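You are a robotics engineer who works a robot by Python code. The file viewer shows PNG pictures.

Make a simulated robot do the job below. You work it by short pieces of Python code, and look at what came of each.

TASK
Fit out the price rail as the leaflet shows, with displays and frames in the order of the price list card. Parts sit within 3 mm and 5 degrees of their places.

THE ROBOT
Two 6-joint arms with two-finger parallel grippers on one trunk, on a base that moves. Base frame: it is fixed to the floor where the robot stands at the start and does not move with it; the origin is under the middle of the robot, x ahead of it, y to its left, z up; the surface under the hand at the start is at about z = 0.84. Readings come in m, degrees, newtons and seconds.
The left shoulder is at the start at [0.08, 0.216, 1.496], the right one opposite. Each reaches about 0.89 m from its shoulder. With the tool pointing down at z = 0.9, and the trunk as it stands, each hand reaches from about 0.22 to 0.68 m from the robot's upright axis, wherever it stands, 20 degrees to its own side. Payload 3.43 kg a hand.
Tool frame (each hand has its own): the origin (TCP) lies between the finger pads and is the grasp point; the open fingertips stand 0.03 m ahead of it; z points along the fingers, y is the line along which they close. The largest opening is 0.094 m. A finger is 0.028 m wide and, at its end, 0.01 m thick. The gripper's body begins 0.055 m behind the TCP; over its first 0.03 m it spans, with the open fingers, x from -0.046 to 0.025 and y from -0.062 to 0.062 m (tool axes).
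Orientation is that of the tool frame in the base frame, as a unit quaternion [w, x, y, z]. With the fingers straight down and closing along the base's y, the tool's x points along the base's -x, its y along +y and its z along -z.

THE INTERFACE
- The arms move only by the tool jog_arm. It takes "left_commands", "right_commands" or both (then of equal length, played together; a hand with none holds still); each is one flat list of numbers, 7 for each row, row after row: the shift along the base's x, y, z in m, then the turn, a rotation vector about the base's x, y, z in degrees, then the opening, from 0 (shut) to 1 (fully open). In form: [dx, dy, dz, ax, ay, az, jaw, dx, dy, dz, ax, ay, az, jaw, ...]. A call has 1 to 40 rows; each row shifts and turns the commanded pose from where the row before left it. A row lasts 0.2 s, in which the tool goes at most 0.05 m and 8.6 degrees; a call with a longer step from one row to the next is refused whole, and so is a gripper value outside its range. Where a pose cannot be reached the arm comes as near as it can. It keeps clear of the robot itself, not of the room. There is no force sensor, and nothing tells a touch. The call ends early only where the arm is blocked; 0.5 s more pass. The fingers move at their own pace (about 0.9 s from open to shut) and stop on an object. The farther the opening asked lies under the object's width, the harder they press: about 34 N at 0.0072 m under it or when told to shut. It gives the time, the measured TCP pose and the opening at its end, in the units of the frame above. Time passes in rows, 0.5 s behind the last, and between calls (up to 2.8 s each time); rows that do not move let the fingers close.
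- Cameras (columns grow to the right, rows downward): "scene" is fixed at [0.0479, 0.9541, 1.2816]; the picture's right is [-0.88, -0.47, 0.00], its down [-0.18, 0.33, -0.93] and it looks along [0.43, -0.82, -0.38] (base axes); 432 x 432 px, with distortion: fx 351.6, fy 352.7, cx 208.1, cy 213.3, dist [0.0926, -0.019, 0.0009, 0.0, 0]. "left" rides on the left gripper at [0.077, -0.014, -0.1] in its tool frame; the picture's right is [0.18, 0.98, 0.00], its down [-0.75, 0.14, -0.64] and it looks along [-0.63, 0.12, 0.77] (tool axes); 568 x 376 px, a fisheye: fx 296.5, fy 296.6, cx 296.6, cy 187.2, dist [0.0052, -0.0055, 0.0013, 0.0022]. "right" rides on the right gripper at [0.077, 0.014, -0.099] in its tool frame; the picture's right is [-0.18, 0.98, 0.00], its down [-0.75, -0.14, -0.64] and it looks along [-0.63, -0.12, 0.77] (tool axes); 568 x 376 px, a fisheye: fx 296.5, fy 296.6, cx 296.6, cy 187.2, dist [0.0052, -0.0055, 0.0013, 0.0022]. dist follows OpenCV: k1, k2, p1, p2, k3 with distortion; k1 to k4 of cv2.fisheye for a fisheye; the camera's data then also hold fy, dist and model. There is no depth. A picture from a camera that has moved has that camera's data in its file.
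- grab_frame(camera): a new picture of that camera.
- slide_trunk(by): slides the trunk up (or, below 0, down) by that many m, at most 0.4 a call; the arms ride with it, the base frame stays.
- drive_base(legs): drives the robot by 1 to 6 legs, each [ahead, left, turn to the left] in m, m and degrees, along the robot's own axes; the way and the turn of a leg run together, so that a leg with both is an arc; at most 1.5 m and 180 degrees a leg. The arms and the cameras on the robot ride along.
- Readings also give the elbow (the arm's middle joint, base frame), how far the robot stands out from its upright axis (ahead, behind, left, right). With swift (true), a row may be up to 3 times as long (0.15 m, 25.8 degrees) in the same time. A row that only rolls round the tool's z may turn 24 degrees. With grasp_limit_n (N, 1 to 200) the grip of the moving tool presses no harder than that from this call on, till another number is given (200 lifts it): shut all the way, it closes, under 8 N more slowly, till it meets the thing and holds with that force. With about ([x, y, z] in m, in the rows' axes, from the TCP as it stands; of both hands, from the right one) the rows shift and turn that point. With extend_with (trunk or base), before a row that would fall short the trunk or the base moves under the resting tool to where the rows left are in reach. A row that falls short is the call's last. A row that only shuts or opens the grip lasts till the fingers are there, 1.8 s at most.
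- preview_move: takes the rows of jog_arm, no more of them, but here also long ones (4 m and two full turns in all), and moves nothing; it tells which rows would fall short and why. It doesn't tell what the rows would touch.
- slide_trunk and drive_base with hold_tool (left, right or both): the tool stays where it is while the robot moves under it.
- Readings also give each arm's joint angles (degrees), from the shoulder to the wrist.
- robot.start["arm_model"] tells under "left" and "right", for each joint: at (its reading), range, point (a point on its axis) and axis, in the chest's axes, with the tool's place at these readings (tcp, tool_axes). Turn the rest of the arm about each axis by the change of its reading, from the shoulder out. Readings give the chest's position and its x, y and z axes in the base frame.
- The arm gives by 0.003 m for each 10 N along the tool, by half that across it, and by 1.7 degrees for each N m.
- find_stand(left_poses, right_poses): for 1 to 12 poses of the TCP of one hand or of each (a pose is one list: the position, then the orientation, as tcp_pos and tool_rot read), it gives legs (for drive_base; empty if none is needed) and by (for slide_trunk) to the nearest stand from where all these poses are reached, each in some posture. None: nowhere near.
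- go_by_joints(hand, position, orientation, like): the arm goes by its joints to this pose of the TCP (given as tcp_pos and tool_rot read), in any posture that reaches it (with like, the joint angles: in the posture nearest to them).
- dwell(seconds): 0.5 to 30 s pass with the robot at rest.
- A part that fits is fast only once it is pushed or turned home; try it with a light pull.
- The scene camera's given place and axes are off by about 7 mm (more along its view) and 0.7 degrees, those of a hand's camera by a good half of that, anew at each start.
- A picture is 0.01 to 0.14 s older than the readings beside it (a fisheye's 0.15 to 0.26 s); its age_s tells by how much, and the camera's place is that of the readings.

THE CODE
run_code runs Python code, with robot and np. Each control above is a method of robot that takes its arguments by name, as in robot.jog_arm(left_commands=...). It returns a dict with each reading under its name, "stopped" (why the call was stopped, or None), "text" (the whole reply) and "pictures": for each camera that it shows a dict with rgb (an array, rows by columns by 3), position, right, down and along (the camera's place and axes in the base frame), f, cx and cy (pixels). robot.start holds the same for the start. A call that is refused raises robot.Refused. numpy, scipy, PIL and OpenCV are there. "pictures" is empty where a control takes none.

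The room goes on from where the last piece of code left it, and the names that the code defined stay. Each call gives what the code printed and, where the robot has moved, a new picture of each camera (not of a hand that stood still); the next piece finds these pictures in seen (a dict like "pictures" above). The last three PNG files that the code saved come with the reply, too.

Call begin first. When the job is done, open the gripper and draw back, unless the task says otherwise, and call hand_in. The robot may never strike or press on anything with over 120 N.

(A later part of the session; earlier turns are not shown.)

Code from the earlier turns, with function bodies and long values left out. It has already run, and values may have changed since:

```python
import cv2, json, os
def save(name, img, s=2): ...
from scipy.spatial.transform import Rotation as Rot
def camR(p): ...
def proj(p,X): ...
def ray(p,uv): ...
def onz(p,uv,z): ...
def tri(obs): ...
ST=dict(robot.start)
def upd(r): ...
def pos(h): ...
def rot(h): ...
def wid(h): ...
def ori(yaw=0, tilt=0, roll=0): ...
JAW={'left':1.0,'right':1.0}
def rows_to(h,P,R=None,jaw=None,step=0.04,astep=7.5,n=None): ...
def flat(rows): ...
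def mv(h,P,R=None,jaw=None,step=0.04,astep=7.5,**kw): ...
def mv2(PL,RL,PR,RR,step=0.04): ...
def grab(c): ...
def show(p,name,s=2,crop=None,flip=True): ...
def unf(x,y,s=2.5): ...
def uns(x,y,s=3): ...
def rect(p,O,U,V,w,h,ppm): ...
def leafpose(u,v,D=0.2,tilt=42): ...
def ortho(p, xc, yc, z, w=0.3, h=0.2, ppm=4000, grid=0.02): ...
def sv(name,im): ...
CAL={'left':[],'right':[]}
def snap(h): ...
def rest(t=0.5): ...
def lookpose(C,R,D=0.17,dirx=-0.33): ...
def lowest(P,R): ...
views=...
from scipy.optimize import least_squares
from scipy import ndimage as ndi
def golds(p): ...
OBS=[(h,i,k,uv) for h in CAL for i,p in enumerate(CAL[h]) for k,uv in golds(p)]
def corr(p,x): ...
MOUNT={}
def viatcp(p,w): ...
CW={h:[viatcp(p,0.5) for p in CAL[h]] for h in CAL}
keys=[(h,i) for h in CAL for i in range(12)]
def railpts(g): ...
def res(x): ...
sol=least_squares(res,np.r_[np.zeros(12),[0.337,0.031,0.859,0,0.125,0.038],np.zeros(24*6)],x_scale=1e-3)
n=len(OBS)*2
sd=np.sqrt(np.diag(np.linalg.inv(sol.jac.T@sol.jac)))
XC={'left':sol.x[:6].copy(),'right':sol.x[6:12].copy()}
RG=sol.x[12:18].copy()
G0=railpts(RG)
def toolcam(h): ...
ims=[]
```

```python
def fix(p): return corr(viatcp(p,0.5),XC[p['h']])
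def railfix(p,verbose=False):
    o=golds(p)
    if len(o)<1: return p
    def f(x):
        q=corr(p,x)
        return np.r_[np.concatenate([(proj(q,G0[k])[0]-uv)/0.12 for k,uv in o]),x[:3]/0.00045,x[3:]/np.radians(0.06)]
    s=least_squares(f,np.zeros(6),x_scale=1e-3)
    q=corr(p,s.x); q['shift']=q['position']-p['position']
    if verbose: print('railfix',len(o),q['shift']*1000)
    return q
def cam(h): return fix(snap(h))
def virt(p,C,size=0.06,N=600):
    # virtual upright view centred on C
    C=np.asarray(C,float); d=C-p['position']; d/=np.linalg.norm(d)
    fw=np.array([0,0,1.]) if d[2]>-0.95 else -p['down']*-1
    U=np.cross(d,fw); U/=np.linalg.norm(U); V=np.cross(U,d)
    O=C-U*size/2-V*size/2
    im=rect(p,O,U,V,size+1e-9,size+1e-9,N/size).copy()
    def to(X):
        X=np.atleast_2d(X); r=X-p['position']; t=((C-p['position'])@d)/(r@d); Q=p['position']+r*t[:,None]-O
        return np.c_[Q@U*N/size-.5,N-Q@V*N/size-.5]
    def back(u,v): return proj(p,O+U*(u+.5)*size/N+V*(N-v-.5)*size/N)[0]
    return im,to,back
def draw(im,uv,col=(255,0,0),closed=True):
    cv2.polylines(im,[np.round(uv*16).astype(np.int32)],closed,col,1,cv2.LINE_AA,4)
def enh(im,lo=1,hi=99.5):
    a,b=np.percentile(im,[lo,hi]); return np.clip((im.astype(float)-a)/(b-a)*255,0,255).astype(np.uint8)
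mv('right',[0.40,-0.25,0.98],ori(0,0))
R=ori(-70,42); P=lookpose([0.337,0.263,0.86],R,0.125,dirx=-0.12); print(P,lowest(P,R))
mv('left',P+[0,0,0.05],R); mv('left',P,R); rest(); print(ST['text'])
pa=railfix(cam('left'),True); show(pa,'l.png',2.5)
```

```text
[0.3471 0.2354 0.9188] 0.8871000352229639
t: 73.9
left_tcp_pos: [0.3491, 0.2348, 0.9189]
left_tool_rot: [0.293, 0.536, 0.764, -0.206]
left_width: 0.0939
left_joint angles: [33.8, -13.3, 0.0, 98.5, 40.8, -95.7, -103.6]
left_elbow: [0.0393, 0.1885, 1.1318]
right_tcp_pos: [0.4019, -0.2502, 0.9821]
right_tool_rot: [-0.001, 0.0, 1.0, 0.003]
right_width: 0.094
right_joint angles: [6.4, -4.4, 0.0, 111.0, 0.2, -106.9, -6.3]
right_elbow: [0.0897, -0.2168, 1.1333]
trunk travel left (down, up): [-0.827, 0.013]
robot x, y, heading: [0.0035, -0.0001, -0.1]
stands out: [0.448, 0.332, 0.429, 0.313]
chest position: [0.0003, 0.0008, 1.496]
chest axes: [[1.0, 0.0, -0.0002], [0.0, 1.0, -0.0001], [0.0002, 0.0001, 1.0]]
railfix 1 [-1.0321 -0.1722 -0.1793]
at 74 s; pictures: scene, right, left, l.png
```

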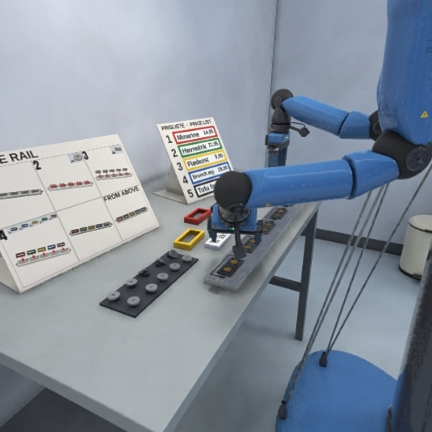

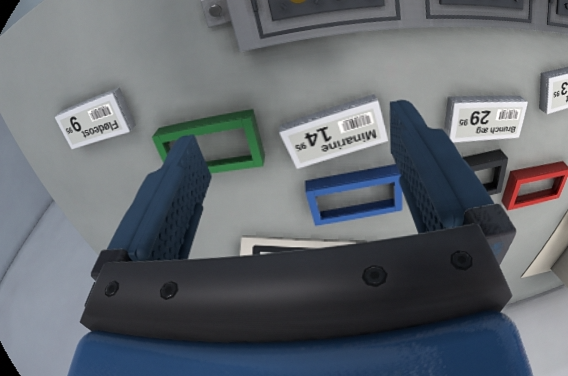

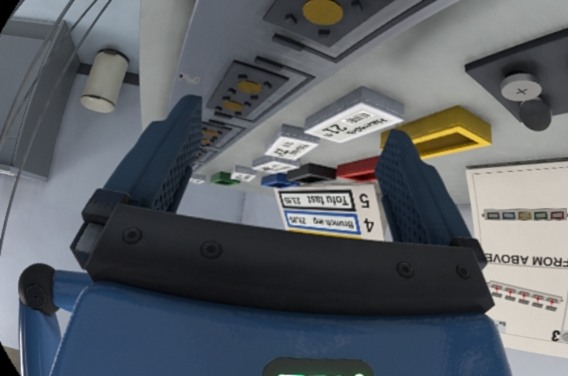

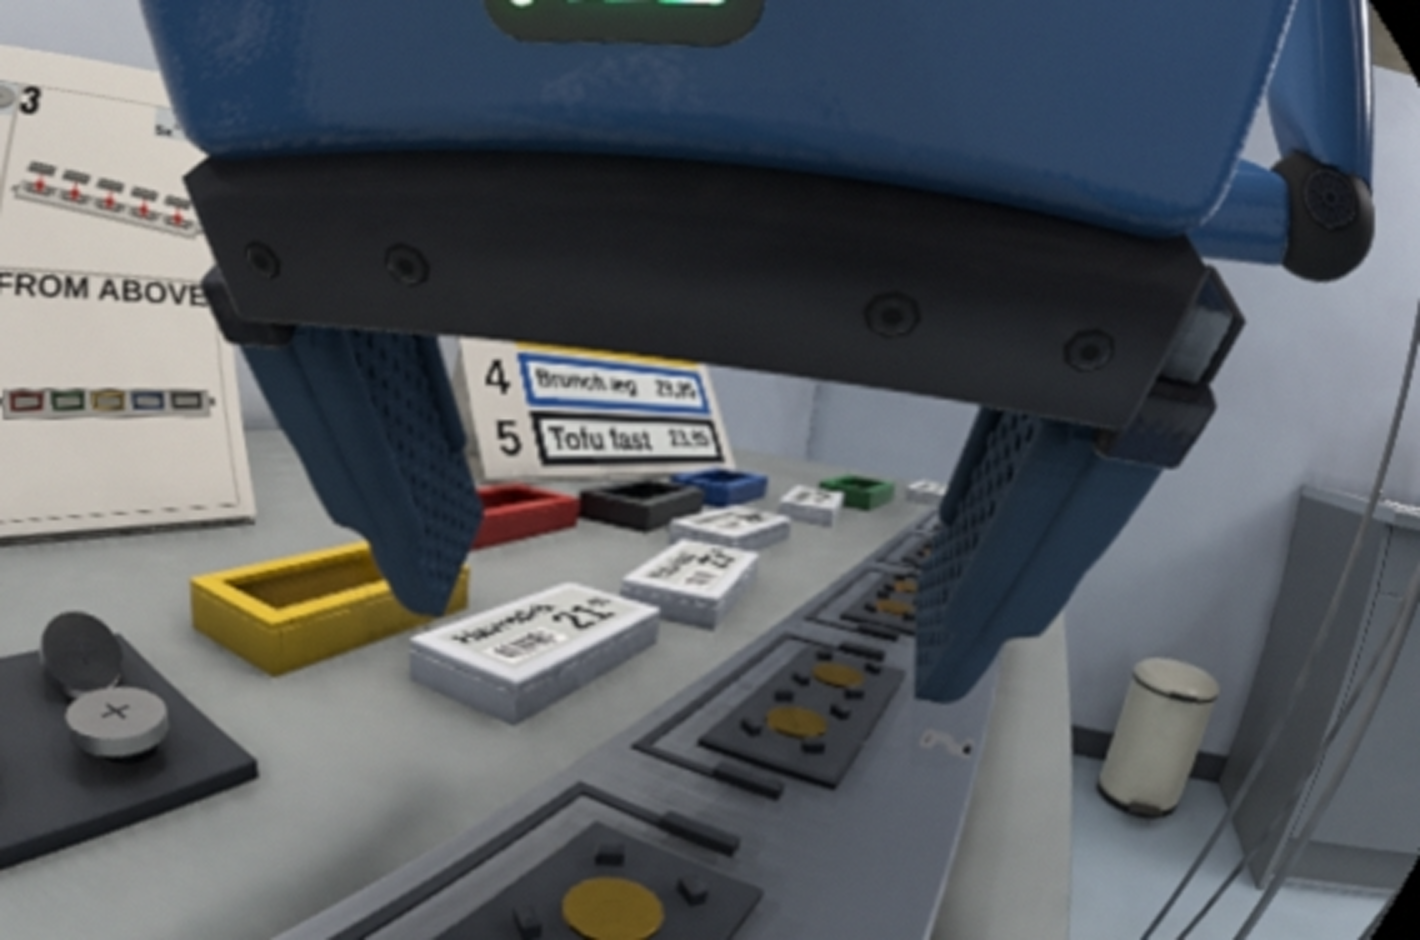

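```python
R=ori(-70,36); P=lookpose([0.339,0.285,0.86],R,0.125,dirx=-0.3); P[2]+=max(0,0.875-lowest(P,R)); print(P,lowest(P,R))
mv('left',P,R); rest()
pb=railfix(cam('left'),True)
imb,tob,backb=virt(pb,[0.339,0.282,0.86],0.11,1100); sv('a.png',enh(imb))
pc=railfix(fix(CAL['left'][0]),True); pd=railfix(fix(CAL['left'][3]),True)
sv('o.png',enh(ortho(pc,0.337,0.282,0.859,0.14,0.08,10000,0.01)))
sv('o2.png',enh(ortho(pb,0.337,0.282,0.859,0.14,0.08,10000,0.01)))
```

```text
[0.346  0.2659 0.9075] 0.875
railfix 2 [-0.4914 -0.5179 -0.0672]
railfix 6 [-0.6774 -0.24   -0.3838]
railfix 2 [-0.1493  0.4632  0.1504]
at 75 s; pictures: scene, left, a.png, o.png, o2.png
```

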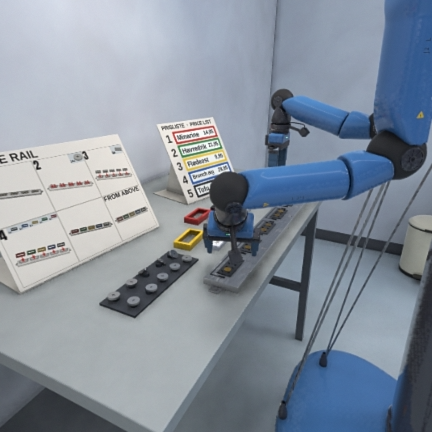

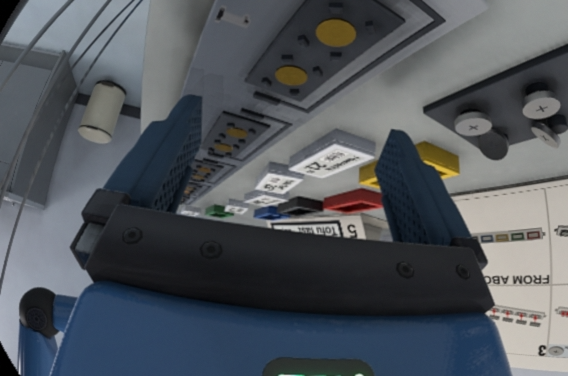

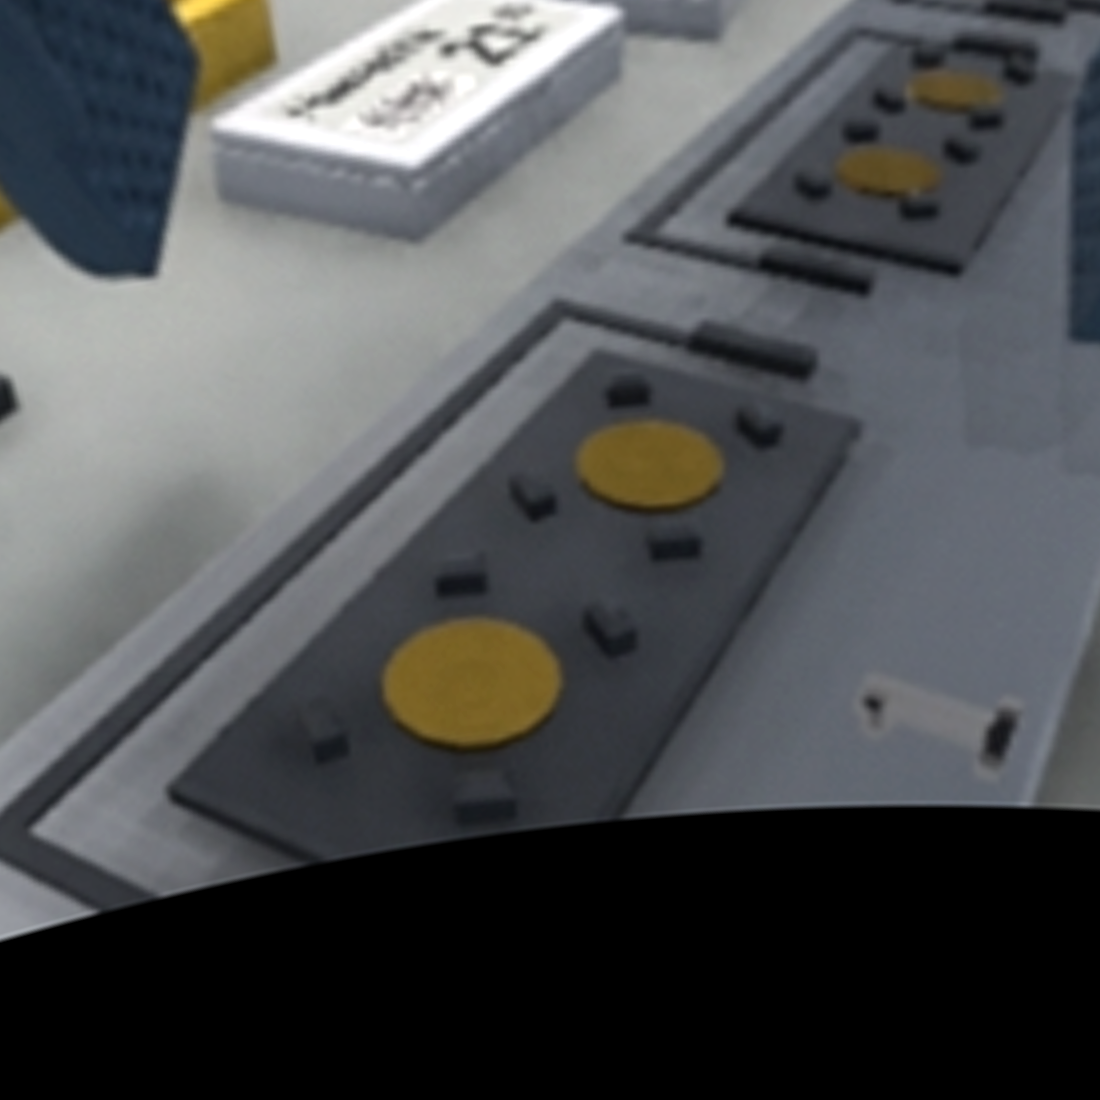

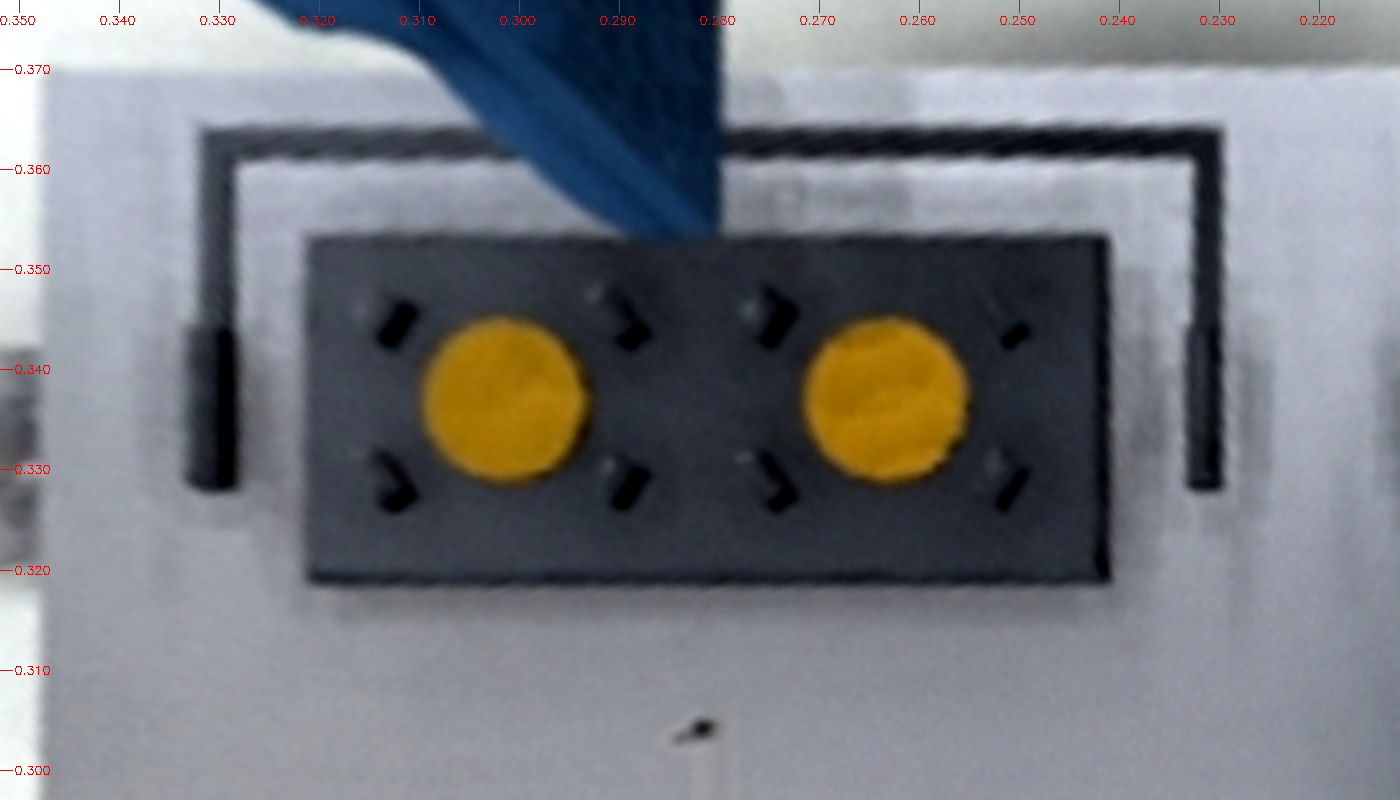

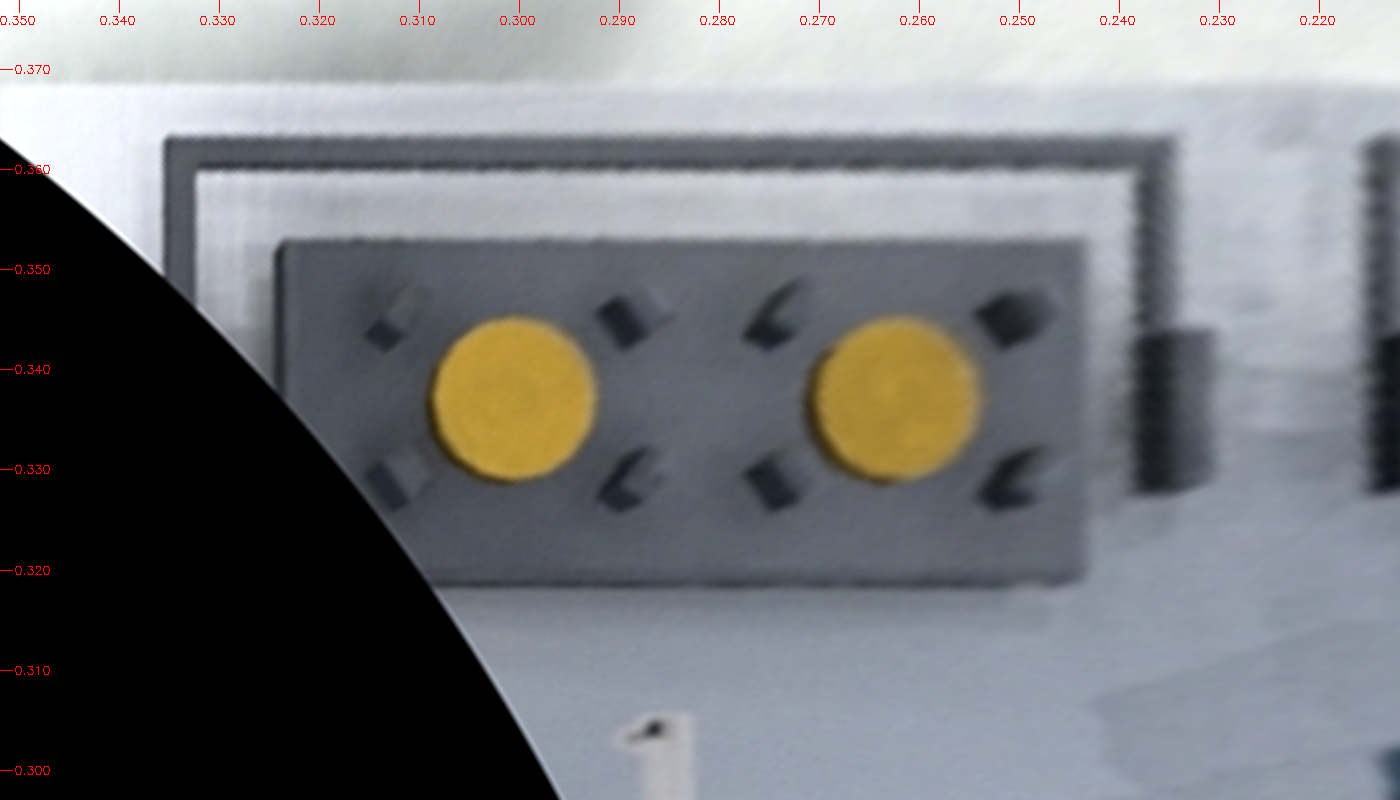

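```python
mv('left',pos('left')+[0.02,0,0.05])
CV=[]
for C,(y,t,ro),D in [([0.472,0.33,0.85],(0,-8,0),0.17),([0.472,0.42,0.85],(0,-8,0),0.17),([0.48,0.36,0.85],(0,35,0),0.14),([0.475,0.42,0.85],(-80,10,0),0.19),([0.475,0.33,0.85],(-80,25,0),0.16),([0.475,0.36,0.85],(80,15,0),0.17)]:
    R=ori(y,t,ro); P=lookpose(C,R,D,dirx=-0.4); P[2]+=max(0,0.885-lowest(P,R))
    if abs(y)>50 : mv('left',pos('left')+[0,0,0.03])
    r=mv('left',P,R); rest(); CV.append(cam('left')); print(P,pos('left'))
ims=[p['rgb'][::-1,::-1][130:] for p in CV]
save('m.png',np.vstack([np.hstack(ims[i:i+2]) for i in range(0,6,2)]),1.6)
```

```text
[0.4902 0.33   0.9167] [0.4922 0.3331 0.9178]
[0.4902 0.42   0.9167] [0.4881 0.4199 0.9156]
[0.4816 0.36   0.9176] [0.4813 0.3601 0.9165]
[0.4732 0.4303 0.9241] [0.4741 0.4331 0.9261]
[0.4738 0.3368 0.9181] [0.4772 0.3388 0.9186]
[0.4742 0.3555 0.9176] [0.4743 0.3583 0.9161]
at 95 s; pictures: scene, left, m.png
```

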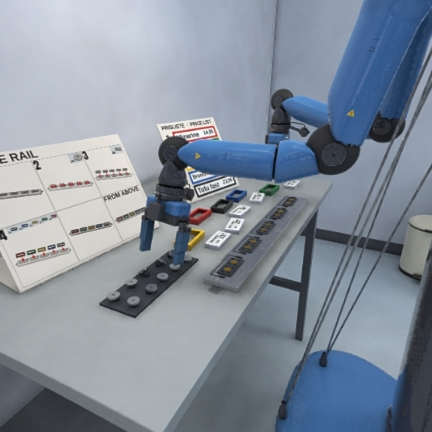

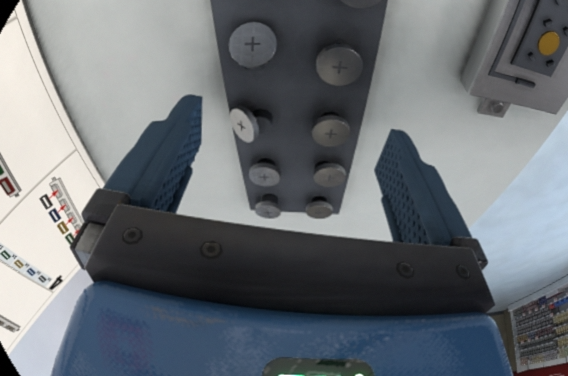

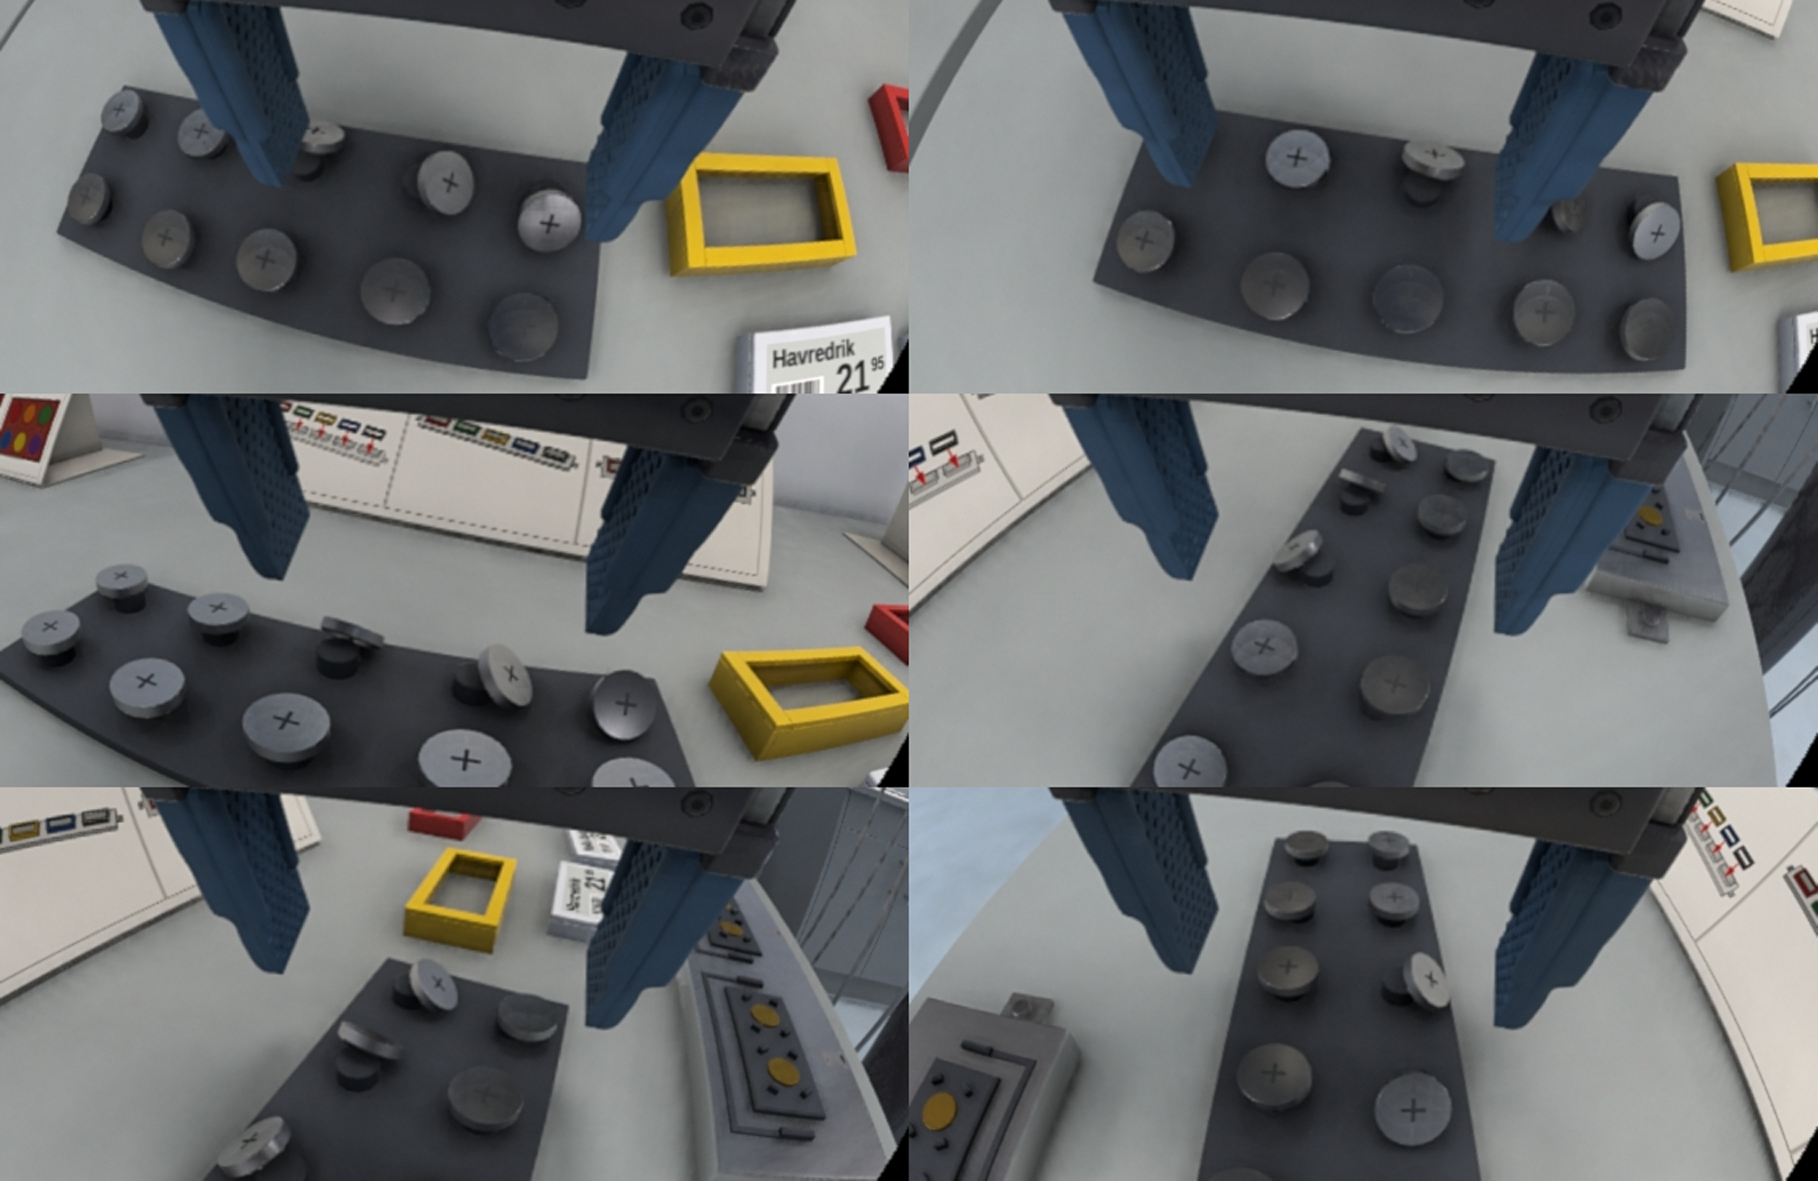

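```python
def mt(x,y):
    X=(x+.5)/1.6-.5; Y=(y+.5)/1.6-.5
    c=int(X//568); r=int(Y//246)
    return r*2+c,np.array([567-(X-568*c),375-(Y-246*r+130)])
picks={'N1':[(88,199),(1143,240),(49,626)],'N2':[(168,238),(1275,284),(146,681),(1395,683)],'N3':[(266,259),(286,720),(1288,966)],
'N4':[(394,290),(1545,312),(465,760),(487,1094),(1273,1072)],'N5':[(523,327),(633,785)],
'F1':[(119,109),(121,575),(1189,768)],'F2':[(200,131),(1297,157),(218,607),(1264,646),(1393,897)],
'F3':[(320,132),(1435,153),(1299,549),(252,1140),(1430,977)],'F4':[(450,182),(511,673),(1413,1110)],'F5':[(550,223),(1657,233),(626,705),(438,983)]}
def ba(pics,obs,sig=0.4):
    names=list(obs); X0=np.array([tri([(pics[i],uv) for i,uv in obs[n]])[0] for n in names])
    def f(x):
        X=x[:3*len(names)].reshape(-1,3); D=x[3*len(names):].reshape(-1,6)
        q=[corr(p,d) for p,d in zip(pics,D)]
        return np.r_[np.concatenate([(proj(q[i],X[j])[0]-uv)/sig for j,n in enumerate(names) for i,uv in obs[n]]),(D[:,:3]/0.00045).ravel(),(D[:,3:]/np.radians(0.06)).ravel()]
    s=least_squares(f,np.r_[X0.ravel(),np.zeros(6*len(pics))],x_scale=1e-3,loss='soft_l1')
    X=s.x[:3*len(names)].reshape(-1,3); D=s.x[3*len(names):].reshape(-1,6)
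    print('rms',np.sqrt(np.mean(s.fun[:-6*len(pics)]**2))*sig)
    return dict(zip(names,X)),[corr(p,d) for p,d in zip(pics,D)]
CP,CVq=ba(CV,{n:[mt(*a) for a in v] for n,v in picks.items()})
for n in CP: print(n,CP[n])
def circ(C,n,r,N=48):
    n=np.asarray(n,float); n/=np.linalg.norm(n); a=np.cross(n,[1,0.1,0]); a/=np.linalg.norm(a); b=np.cross(n,a)
    t=np.linspace(0,2*np.pi,N,endpoint=False); return np.asarray(C)+r*(np.outer(np.cos(t),a)+np.outer(np.sin(t),b))
ims=[]
for n,i in [('N3',2),('N2',2),('N1',2),('N4',4),('N3',5),('F2',3)]:
    im,to,_=virt(CVq[i],CP[n]-[0,0,0.004],0.045,450); im=enh(im)
    draw(im,to(circ(CP[n],[0,0,1],0.01225))); draw(im,to(circ(CP[n]-[0,0,0.005],[0,0,1],0.01225)),(0,255,0)); ims.append(im)
sv('m.png',np.vstack([np.hstack(ims[:3]),np.hstack(ims[3:])]))
```

```text
rms 0.5829371665726361
N1 [0.4532 0.4926 0.8584]
N2 [0.4498 0.4388 0.8583]
N3 [0.4538 0.3924 0.8585]
N4 [0.4536 0.3425 0.8587]
N5 [0.4482 0.2971 0.8603]
F1 [0.5008 0.4964 0.859 ]
F2 [0.4996 0.4424 0.8586]
F3 [0.5104 0.3895 0.8575]
F4 [0.4986 0.3307 0.8574]
F5 [0.4882 0.2909 0.8566]
at 95 s; pictures: m.png
```

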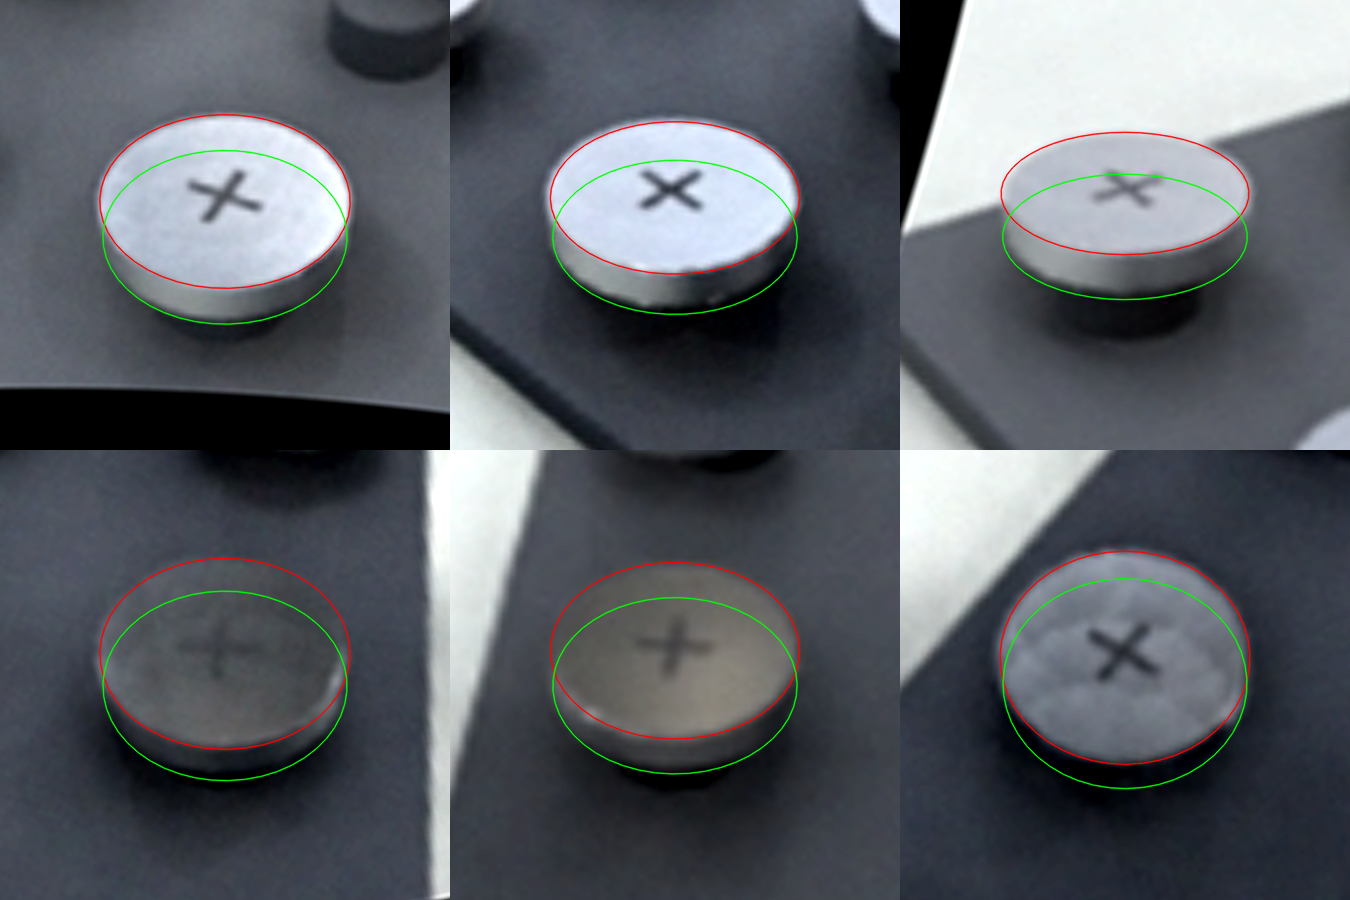

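```python
TC={h:toolcam(h) for h in CAL}
def toolpose(q):
    tc=TC[q['h']]; R=camR(q)@camR(tc).T
    return q['position']-R@tc['position'],Rot.from_matrix(R)
def jog(h,d,rv=(0,0,0),n=1,jaw=None,**kw):
    if jaw is not None: JAW[h]=jaw
    d=np.asarray(d,float); rv=np.asarray(rv,float)
    return upd(robot.jog_arm(**{h+'_commands':flat([list(d/n)+list(rv/n)+[JAW[h]]]*n)},**kw))
mv('left',pos('left')+[0,0,0.03])
mv('right',[0.40,-0.47,0.98],ori(0,0))
mv('left',[0.337,0.263,0.93],ori(-90))
pv=robot.preview_move(left_commands=[0,-0.5,0,0,0,0,1, 0,0,-0.045,0,0,0,1]); print(pv['text'])
mv('left',[0.337,0.263,0.92],ori(-90)); rest()
q=railfix(cam('left')); P0,Ra=toolpose(q); print(P0,pos('left'))
acc=np.zeros(3)
for d in [(0,0,0),(0,0,0),(.001,0,0),(.001,0,0),(-.001,0,0),(-.001,0,0),(0,.001,0),(0,.001,0),(0,-.001,0),(0,-.001,0),(0,0,-.01),(0,0,-.01),(0,0,.02),(0,0,0)]:
    jog('left',d); acc+=d
    qq=cam('left'); q=railfix(qq); P,Rr=toolpose(q)
    print(np.array(d)*1000,'true-cmd',np.round((P-P0-acc)*1000,2),'read-cmd',np.round((pos('left')-P0-acc)*1000,2),len(golds(qq)),np.round((Rr*ori(-90).inv()).as_rotvec(degrees=True),2),ST['left_joint angles'])
```

```text
left hand would fall short: row 1, 2 (row 1: the arm would meet the robot's body; short by 0.053 m and 0.0 degrees; no clear posture reaches the last pose from here; it does with the base 0.0 m ahead and -0.1 to the left; it does with the tool turned by [-30.0, 0.0, 0.0] degrees about the base axes; with extend_with the robot looks for a place from which the rows are in reach)
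[0.338  0.2642 0.9203] [0.3391 0.2643 0.9214]
[0 0 0] true-cmd [-0.03 -0.07  0.02] read-cmd [1.13 0.15 1.01] 3 [-0.21  0.17  0.29] [10.9, -14.7, 0.0, 109.5, 0.3, -95.1, -100.7]
[0 0 0] true-cmd [-0.12 -0.04  0.03] read-cmd [1.03 0.05 1.01] 3 [-0.21  0.17  0.28] [10.9, -14.7, 0.0, 109.5, 0.3, -95.1, -100.7]
[1. 0. 0.] true-cmd [-0.64 -0.96  0.67] read-cmd [ 0.33 -1.35  1.41] 3 [-0.26  0.16  0.27] [10.7, -14.6, 0.0, 109.5, 0.3, -95.2, -100.5]
[1. 0. 0.] true-cmd [-0.5  -0.7   0.27] read-cmd [1.33 0.45 1.71] 3 [-0.29  0.22  0.31] [10.7, -14.5, 0.0, 109.4, 0.3, -95.2, -100.5]
[-1.  0.  0.] true-cmd [ 1.2  -1.72 -0.2 ] read-cmd [ 0.53 -0.65  0.31] 3 [-0.29  0.15  0.3 ] [10.4, -14.5, 0.0, 109.3, 0.3, -95.1, -100.2]
[-1.  0.  0.] true-cmd [ 0.02 -1.8  -0.41] read-cmd [ 0.03 -2.05 -0.59] 3 [-0.28  0.16  0.27] [10.6, -14.7, 0.0, 109.5, 0.3, -95.0, -100.3]
[0. 1. 0.] true-cmd [ 0.15 -2.77 -0.97] read-cmd [ 0.33 -1.65 -0.69] 3 [-0.3   0.14  0.27] [10.8, -14.7, 0.0, 109.4, 0.3, -94.9, -100.5]
[0. 1. 0.] true-cmd [-0.17 -2.72 -0.38] read-cmd [ 0.43 -1.05 -0.29] 3 [-0.29  0.18  0.27] [11.1, -14.6, 0.0, 109.4, 0.3, -95.1, -100.8]
[ 0. -1.  0.] true-cmd [ 0.37 -0.77 -0.31] read-cmd [ 0.23 -0.85 -1.09] 3 [-0.27  0.15  0.27] [10.7, -14.7, 0.0, 109.4, 0.3, -95.0, -100.5]
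[ 0. -1.  0.] true-cmd [ 0.32 -1.68 -0.08] read-cmd [ 0.83 -2.95  0.01] 3 [-0.27  0.15  0.27] [10.5, -14.6, 0.0, 109.5, 0.3, -95.1, -100.3]
[  0.   0. -10.] true-cmd [-0.69 -2.25 -0.26] read-cmd [ 0.63 -1.85 -1.39] 3 [-0.32  0.18  0.22] [10.5, -14.6, 0.0, 107.6, 0.3, -93.3, -100.3]
[  0.   0. -10.] true-cmd [-1.07 -1.87  0.38] read-cmd [-1.77 -1.55  0.31] 2 [-0.31  0.14  0.29] [10.6, -14.7, 0.0, 106.0, 0.3, -91.6, -100.4]
[ 0.  0. 20.] true-cmd [ 0.37 -2.26  0.29] read-cmd [-1.07 -1.55  0.81] 3 [-0.27  0.09  0.3 ] [10.5, -14.8, 0.0, 109.6, 0.3, -95.1, -100.3]
[0 0 0] true-cmd [-0.28 -2.23  0.13] read-cmd [-1.07 -1.35  0.61] 3 [-0.29  0.12  0.29] [10.5, -14.8, 0.0, 109.6, 0.3, -95.1, -100.3]
at 111 s; pictures: scene, right, left
```

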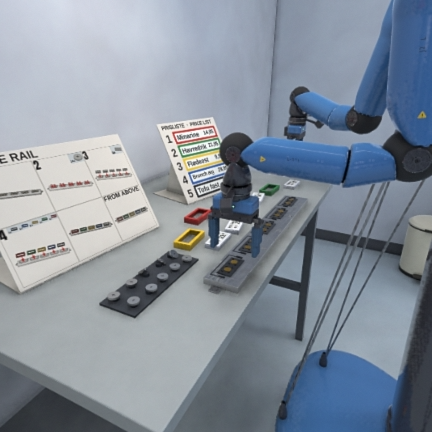

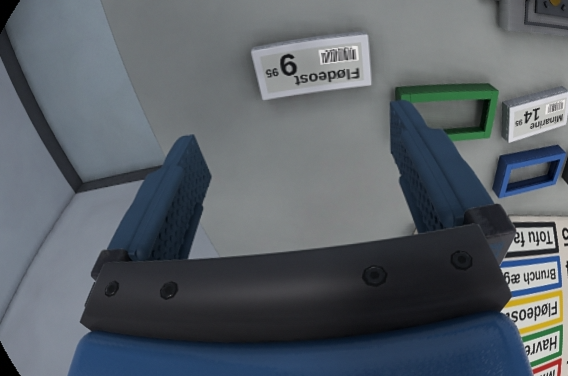

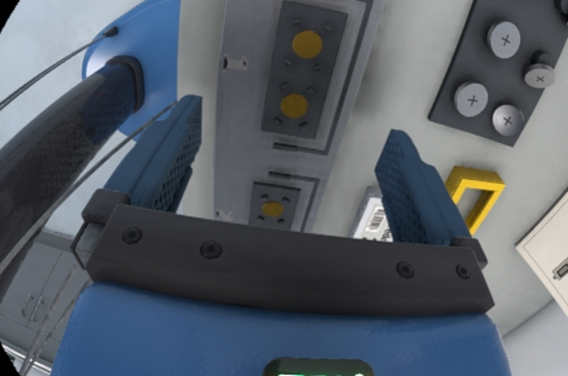

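```python
rest(1.0)
q=railfix(cam('left')); P0,Ra=toolpose(q); print(P0,pos('left'))
acc=np.zeros(3)
for d in [(.001,0,0),(.001,0,0),(-.001,0,0),(-.001,0,0),(0,.001,0),(0,.001,0),(0,-.001,0),(0,-.001,0),(0,.0005,0),(.0005,0,0),(0,0,-.01),(0,0,-.01),(0,0,.02)]:
    jog('left',d); acc+=d; o=[]
    for t in (0.5,1.0):
        rest(t); qq=cam('left'); q=railfix(qq); P,Rr=toolpose(q); o.append(np.round((P-P0-acc)*1000,2))
    print(np.array(d)*1000,'true-cmd',*o,'read-cmd',np.round((pos('left')-P0-acc)*1000,2),len(golds(qq)))
```

```text
[0.3378 0.2621 0.9203] [0.337  0.2629 0.9209]
[1. 0. 0.] true-cmd [ 0.18  0.47 -0.53] [ 0.07  0.43 -0.55] read-cmd [-0.26  0.02 -0.1 ] 3
[1. 0. 0.] true-cmd [0.27 0.83 0.45] [0.23 0.82 0.43] read-cmd [-0.16  0.92  1.1 ] 3
[-1.  0.  0.] true-cmd [ 0.55  0.31 -0.1 ] [ 0.55  0.3  -0.17] read-cmd [ 0.44  0.12 -0.2 ] 3
[-1.  0.  0.] true-cmd [ 0.29  0.62 -0.45] [ 0.44  0.6  -0.46] read-cmd [ 0.74  1.02 -1.1 ] 3
[0. 1. 0.] true-cmd [-0.04  0.47 -0.81] [ 0.04  0.5  -0.71] read-cmd [ 0.24  1.12 -0.6 ] 3
[0. 1. 0.] true-cmd [ 0.58  0.81 -0.93] [ 0.5   0.76 -1.02] read-cmd [-0.36  0.72 -1.4 ] 3
[ 0. -1.  0.] true-cmd [ 1.21  0.8  -0.34] [ 1.15  0.8  -0.34] read-cmd [ 0.54  0.72 -0.4 ] 3
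[ 0. -1.  0.] true-cmd [ 0.86  0.53 -0.38] [ 0.86  0.5  -0.37] read-cmd [-0.16  0.92  0.9 ] 3
[0.  0.5 0. ] true-cmd [0.69 0.85 0.3 ] [0.78 0.85 0.35] read-cmd [ 0.94  0.72 -0.1 ] 3
[0.5 0.  0. ] true-cmd [0.19 0.85 0.28] [0.2  0.85 0.29] read-cmd [ 0.44  0.72 -0.1 ] 3
[  0.   0. -10.] true-cmd [0.74 1.02 0.53] [0.78 1.03 0.52] read-cmd [1.34 1.32 1.2 ] 3
[  0.   0. -10.] true-cmd [1.04 0.88 0.16] [ 0.96  0.87 -0.04] read-cmd [ 0.84  0.82 -0.9 ] 2
[ 0.  0. 20.] true-cmd [0.64 2.51 0.15] [0.57 2.49 0.28] read-cmd [1.24 3.12 1.2 ] 3
at 138 s; pictures: scene, left
```

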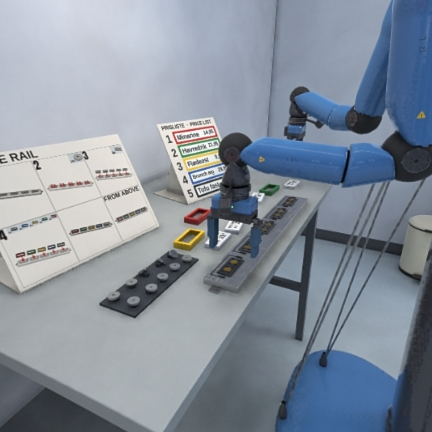

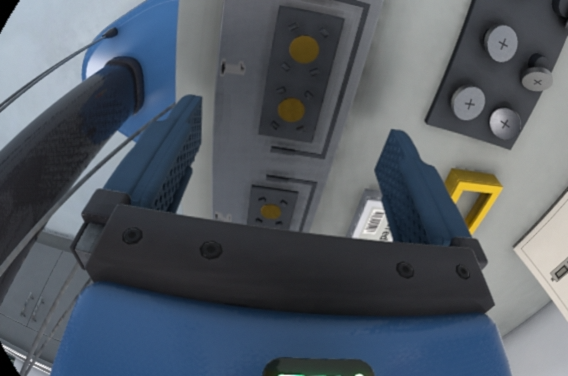

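```python
mv('left',[0.337,0.263,0.95],ori(-90))
r=upd(robot.drive_base(legs=[[0,-0.13,0]])); rest(1.0); print(ST['text'])
qq=cam('left'); q=railfix(qq,True)
for k,uv in golds(qq): print(k,(onz(qq,uv,0.8595)[0]-G0[k])*1000)
for T in ([0.337,-0.237,0.885],[0.50,0.497,0.885]):
    d=np.array(T)-pos('left')
    print(robot.preview_move(left_commands=[d[0],d[1],0,0,0,0,1, 0,0,d[2],0,0,0,1])['text'])
```

```text
t: 141.3
left_tcp_pos: [0.3359, 0.1332, 0.9485]
left_tool_rot: [-0.002, 0.704, 0.71, 0.002]
left_width: 0.0939
left_joint angles: [10.0, -15.0, 0.0, 114.9, -0.4, -99.8, -99.8]
left_elbow: [0.0217, 0.0772, 1.1328]
right_tcp_pos: [0.4013, -0.6002, 0.9814]
right_tool_rot: [0.0, -0.001, 1.0, 0.001]
right_width: 0.094
right_joint angles: [38.7, 8.8, 0.0, 95.5, 0.2, -104.4, -38.6]
right_elbow: [0.1516, -0.4013, 1.1414]
trunk travel left (down, up): [-0.827, 0.013]
robot x, y, heading: [-0.0018, -0.1301, 0.2]
stands out: [0.453, 0.333, 0.366, 0.532]
chest position: [0.0001, -0.1304, 1.4944]
chest axes: [[1.0, 0.0035, -0.0001], [-0.0035, 1.0, -0.0003], [0.0001, 0.0003, 1.0]]
railfix 4 [ 0.3502 -0.0921  0.3772]
2 [-0.5006  0.176   0.015 ]
3 [-0.4468  0.3731  0.015 ]
4 [-0.6452  0.4857  0.015 ]
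5 [-0.6571  0.6988  0.015 ]
every row is in reach
left hand would fall short: row 2 (row 2: the arm is stretched; short by 0.054 m and 0.0 degrees; the last pose is in reach with the trunk moved by -0.2 m; with extend_with the robot looks for a place from which the rows are in reach)
at 141 s; pictures: scene, right, left
```

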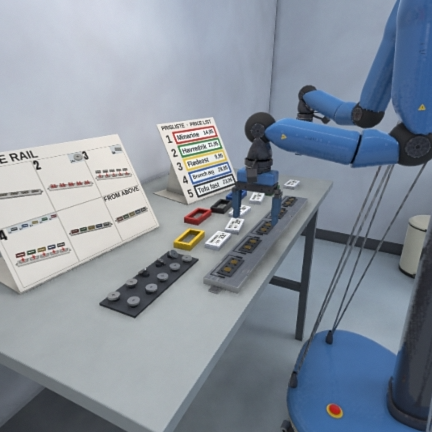

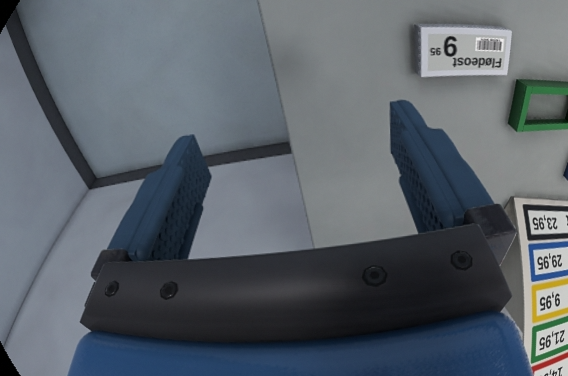

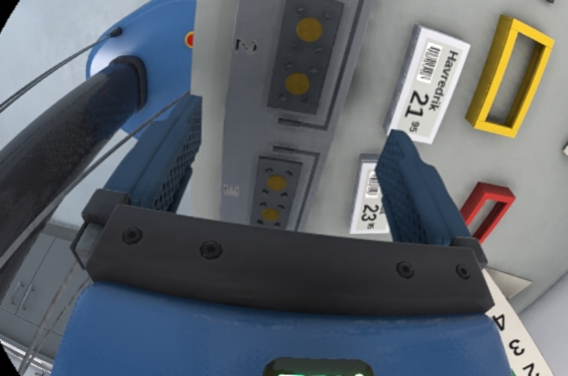

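```python
def gray(im): return im.astype(np.float32).mean(2)
def findplus(p,C,n=(0,0,1),srch=0.004,ppm=10000):
    n=np.asarray(n,float); n=n/np.linalg.norm(n); U=np.cross([1.,0,0],n); U/=np.linalg.norm(U); V=np.cross(n,U)
    hw=srch+0.0055; O=np.asarray(C)-hw*U-hw*V
    g=gray(rect(p,O,U,V,2*hw+1e-9,2*hw+1e-9,ppm)); g=cv2.GaussianBlur(g,(0,0),2)-cv2.GaussianBlur(g,(0,0),14)
    best=None; k=int(0.0055*ppm); yy,xx=np.mgrid[-k+.5:k,-k+.5:k]/ppm
    for a in np.radians(np.arange(0,90,5)):
        x=xx*np.cos(a)+yy*np.sin(a); y=-xx*np.sin(a)+yy*np.cos(a)
        t=-(((abs(x)<0.0037)&(abs(y)<0.0005))|((abs(y)<0.0037)&(abs(x)<0.0005))).astype(np.float32)
        t=cv2.GaussianBlur(t,(0,0),4)-cv2.GaussianBlur(t,(0,0),14)
        m=cv2.matchTemplate(g,t,cv2.TM_CCOEFF_NORMED); _,v,_,loc=cv2.minMaxLoc(m)
        if best is None or v>best[0]: best=(v,loc)
    v,(i,j)=best
    return O+U*(i+k)/ppm+V*(2*hw-(j+k)/ppm),v
def tp(q): return toolpose(q)[0]
def intool(q,X):
    P,R=toolpose(q); return R.inv().apply(np.asarray(X)-P)
def cellview(q,C,name='c.png',n=(0,0,1),size=0.07,extra=None):
    im,to,_=virt(q,C,size,700); im=enh(im); n=np.asarray(n,float)
    draw(im,to(circ(C,n,0.01225))); draw(im,to(circ(C-0.0048*n,n,0.01225)),(0,255,0))
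    if extra is not None:
        for e in extra: draw(im,to(e),(0,255,255))
    if name: sv(name,im)
    return im
ZC=0.8585
def J(w): return float(np.clip(w/0.094,0,1))
C=CP['N4'].copy(); C[2]=ZC
mv('left',[C[0],C[1],0.93],ori(-90),jaw=J(0.035))
mv('left',[C[0],C[1],0.898],ori(-90)); rest(0.6)
q=cam('left'); C2,v=findplus(q,C); print(C2,v,tp(q),intool(q,C2)*1000,wid('left'))
cellview(q,C2)
```

```text
[0.4536 0.3424 0.8585] 0.8961660861968994 [0.4516 0.3433 0.8985] [-0.9841  1.8205 39.9678] 0.0349
at 145 s; pictures: scene, left, c.png
```

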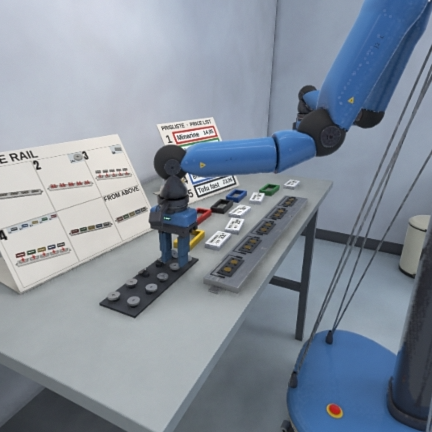

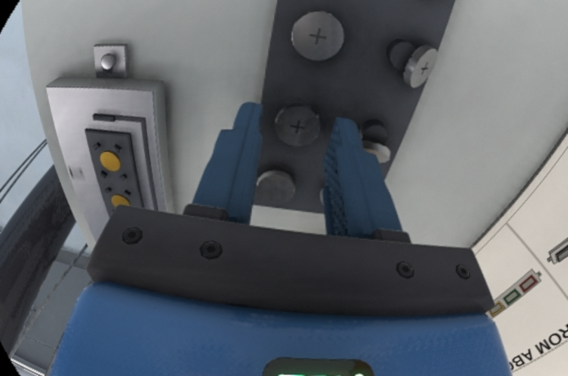

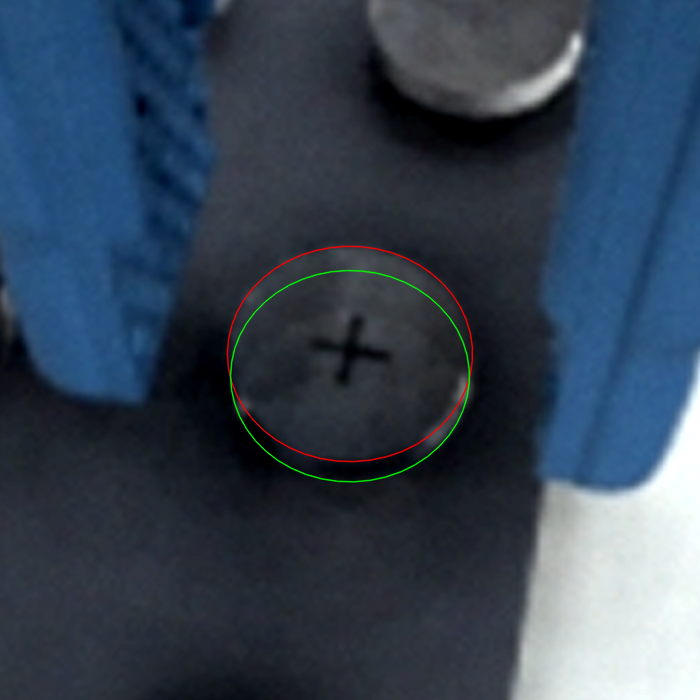

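```python
def goto(h,P,R,tol=0.0007,it=3,loc=None,step=0.02,ztol=None):
    P=np.asarray(P,float)
    for i in range(it+1):
        q=cam(h)
        if loc: q=loc(q)
        Pn,Rn=toolpose(q); e=P-Pn; rv=(R*Rn.inv()).as_rotvec(degrees=True)
        if i==it or (np.abs(e[:2]).max()<tol and abs(e[2])<(ztol or tol) and np.abs(rv).max()<0.5): break
        n=max(1,int(np.ceil(np.linalg.norm(e)/step)),int(np.ceil(np.linalg.norm(rv)/7)))
        r=jog(h,e,rv,n=n)
        if r.get('stopped'): break
        rest(0.5)
    return q
def grip(h,w,lim=None):
    kw={} if lim is None else dict(grasp_limit_n=lim)
    r=jog(h,(0,0,0),jaw=J(w),**kw); return r
q=goto('left',[C2[0],C2[1],0.8845],ori(-90),step=0.007)
C3,v=findplus(q,C2); print(C3,v,tp(q),intool(q,C3)*1000)
a=cellview(q,C3,None)
grip('left',0,15); rest(0.5); print(wid('left'))
q=cam('left'); C4,v=findplus(q,C3); print(C4,v,tp(q),intool(q,C4)*1000)
b=cellview(q,C4,None)
jog('left',(0,0,0.04),n=3); rest(0.5); print(wid('left'))
q=cam('left'); P,R=toolpose(q)
C5,v=findplus(q,P+R.apply([0,0,0.026])); print(v,intool(q,C5)*1000)
sv('c.png',np.hstack([a,b])); cellview(q,C5,'d.png')
```

```text
[0.4548 0.3415 0.8585] 0.9469320774078369 [0.4539 0.3427 0.8846] [-1.219   0.7417 26.1466]
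0.0232
[0.4541 0.3418 0.8585] 0.912087082862854 [0.4538 0.3432 0.8847] [-1.4083  0.232  26.2208]
0.0232
0.9049378037452698 [-1.2994  0.2037 25.9997]
at 151 s; pictures: scene, left, c.png, d.png
```

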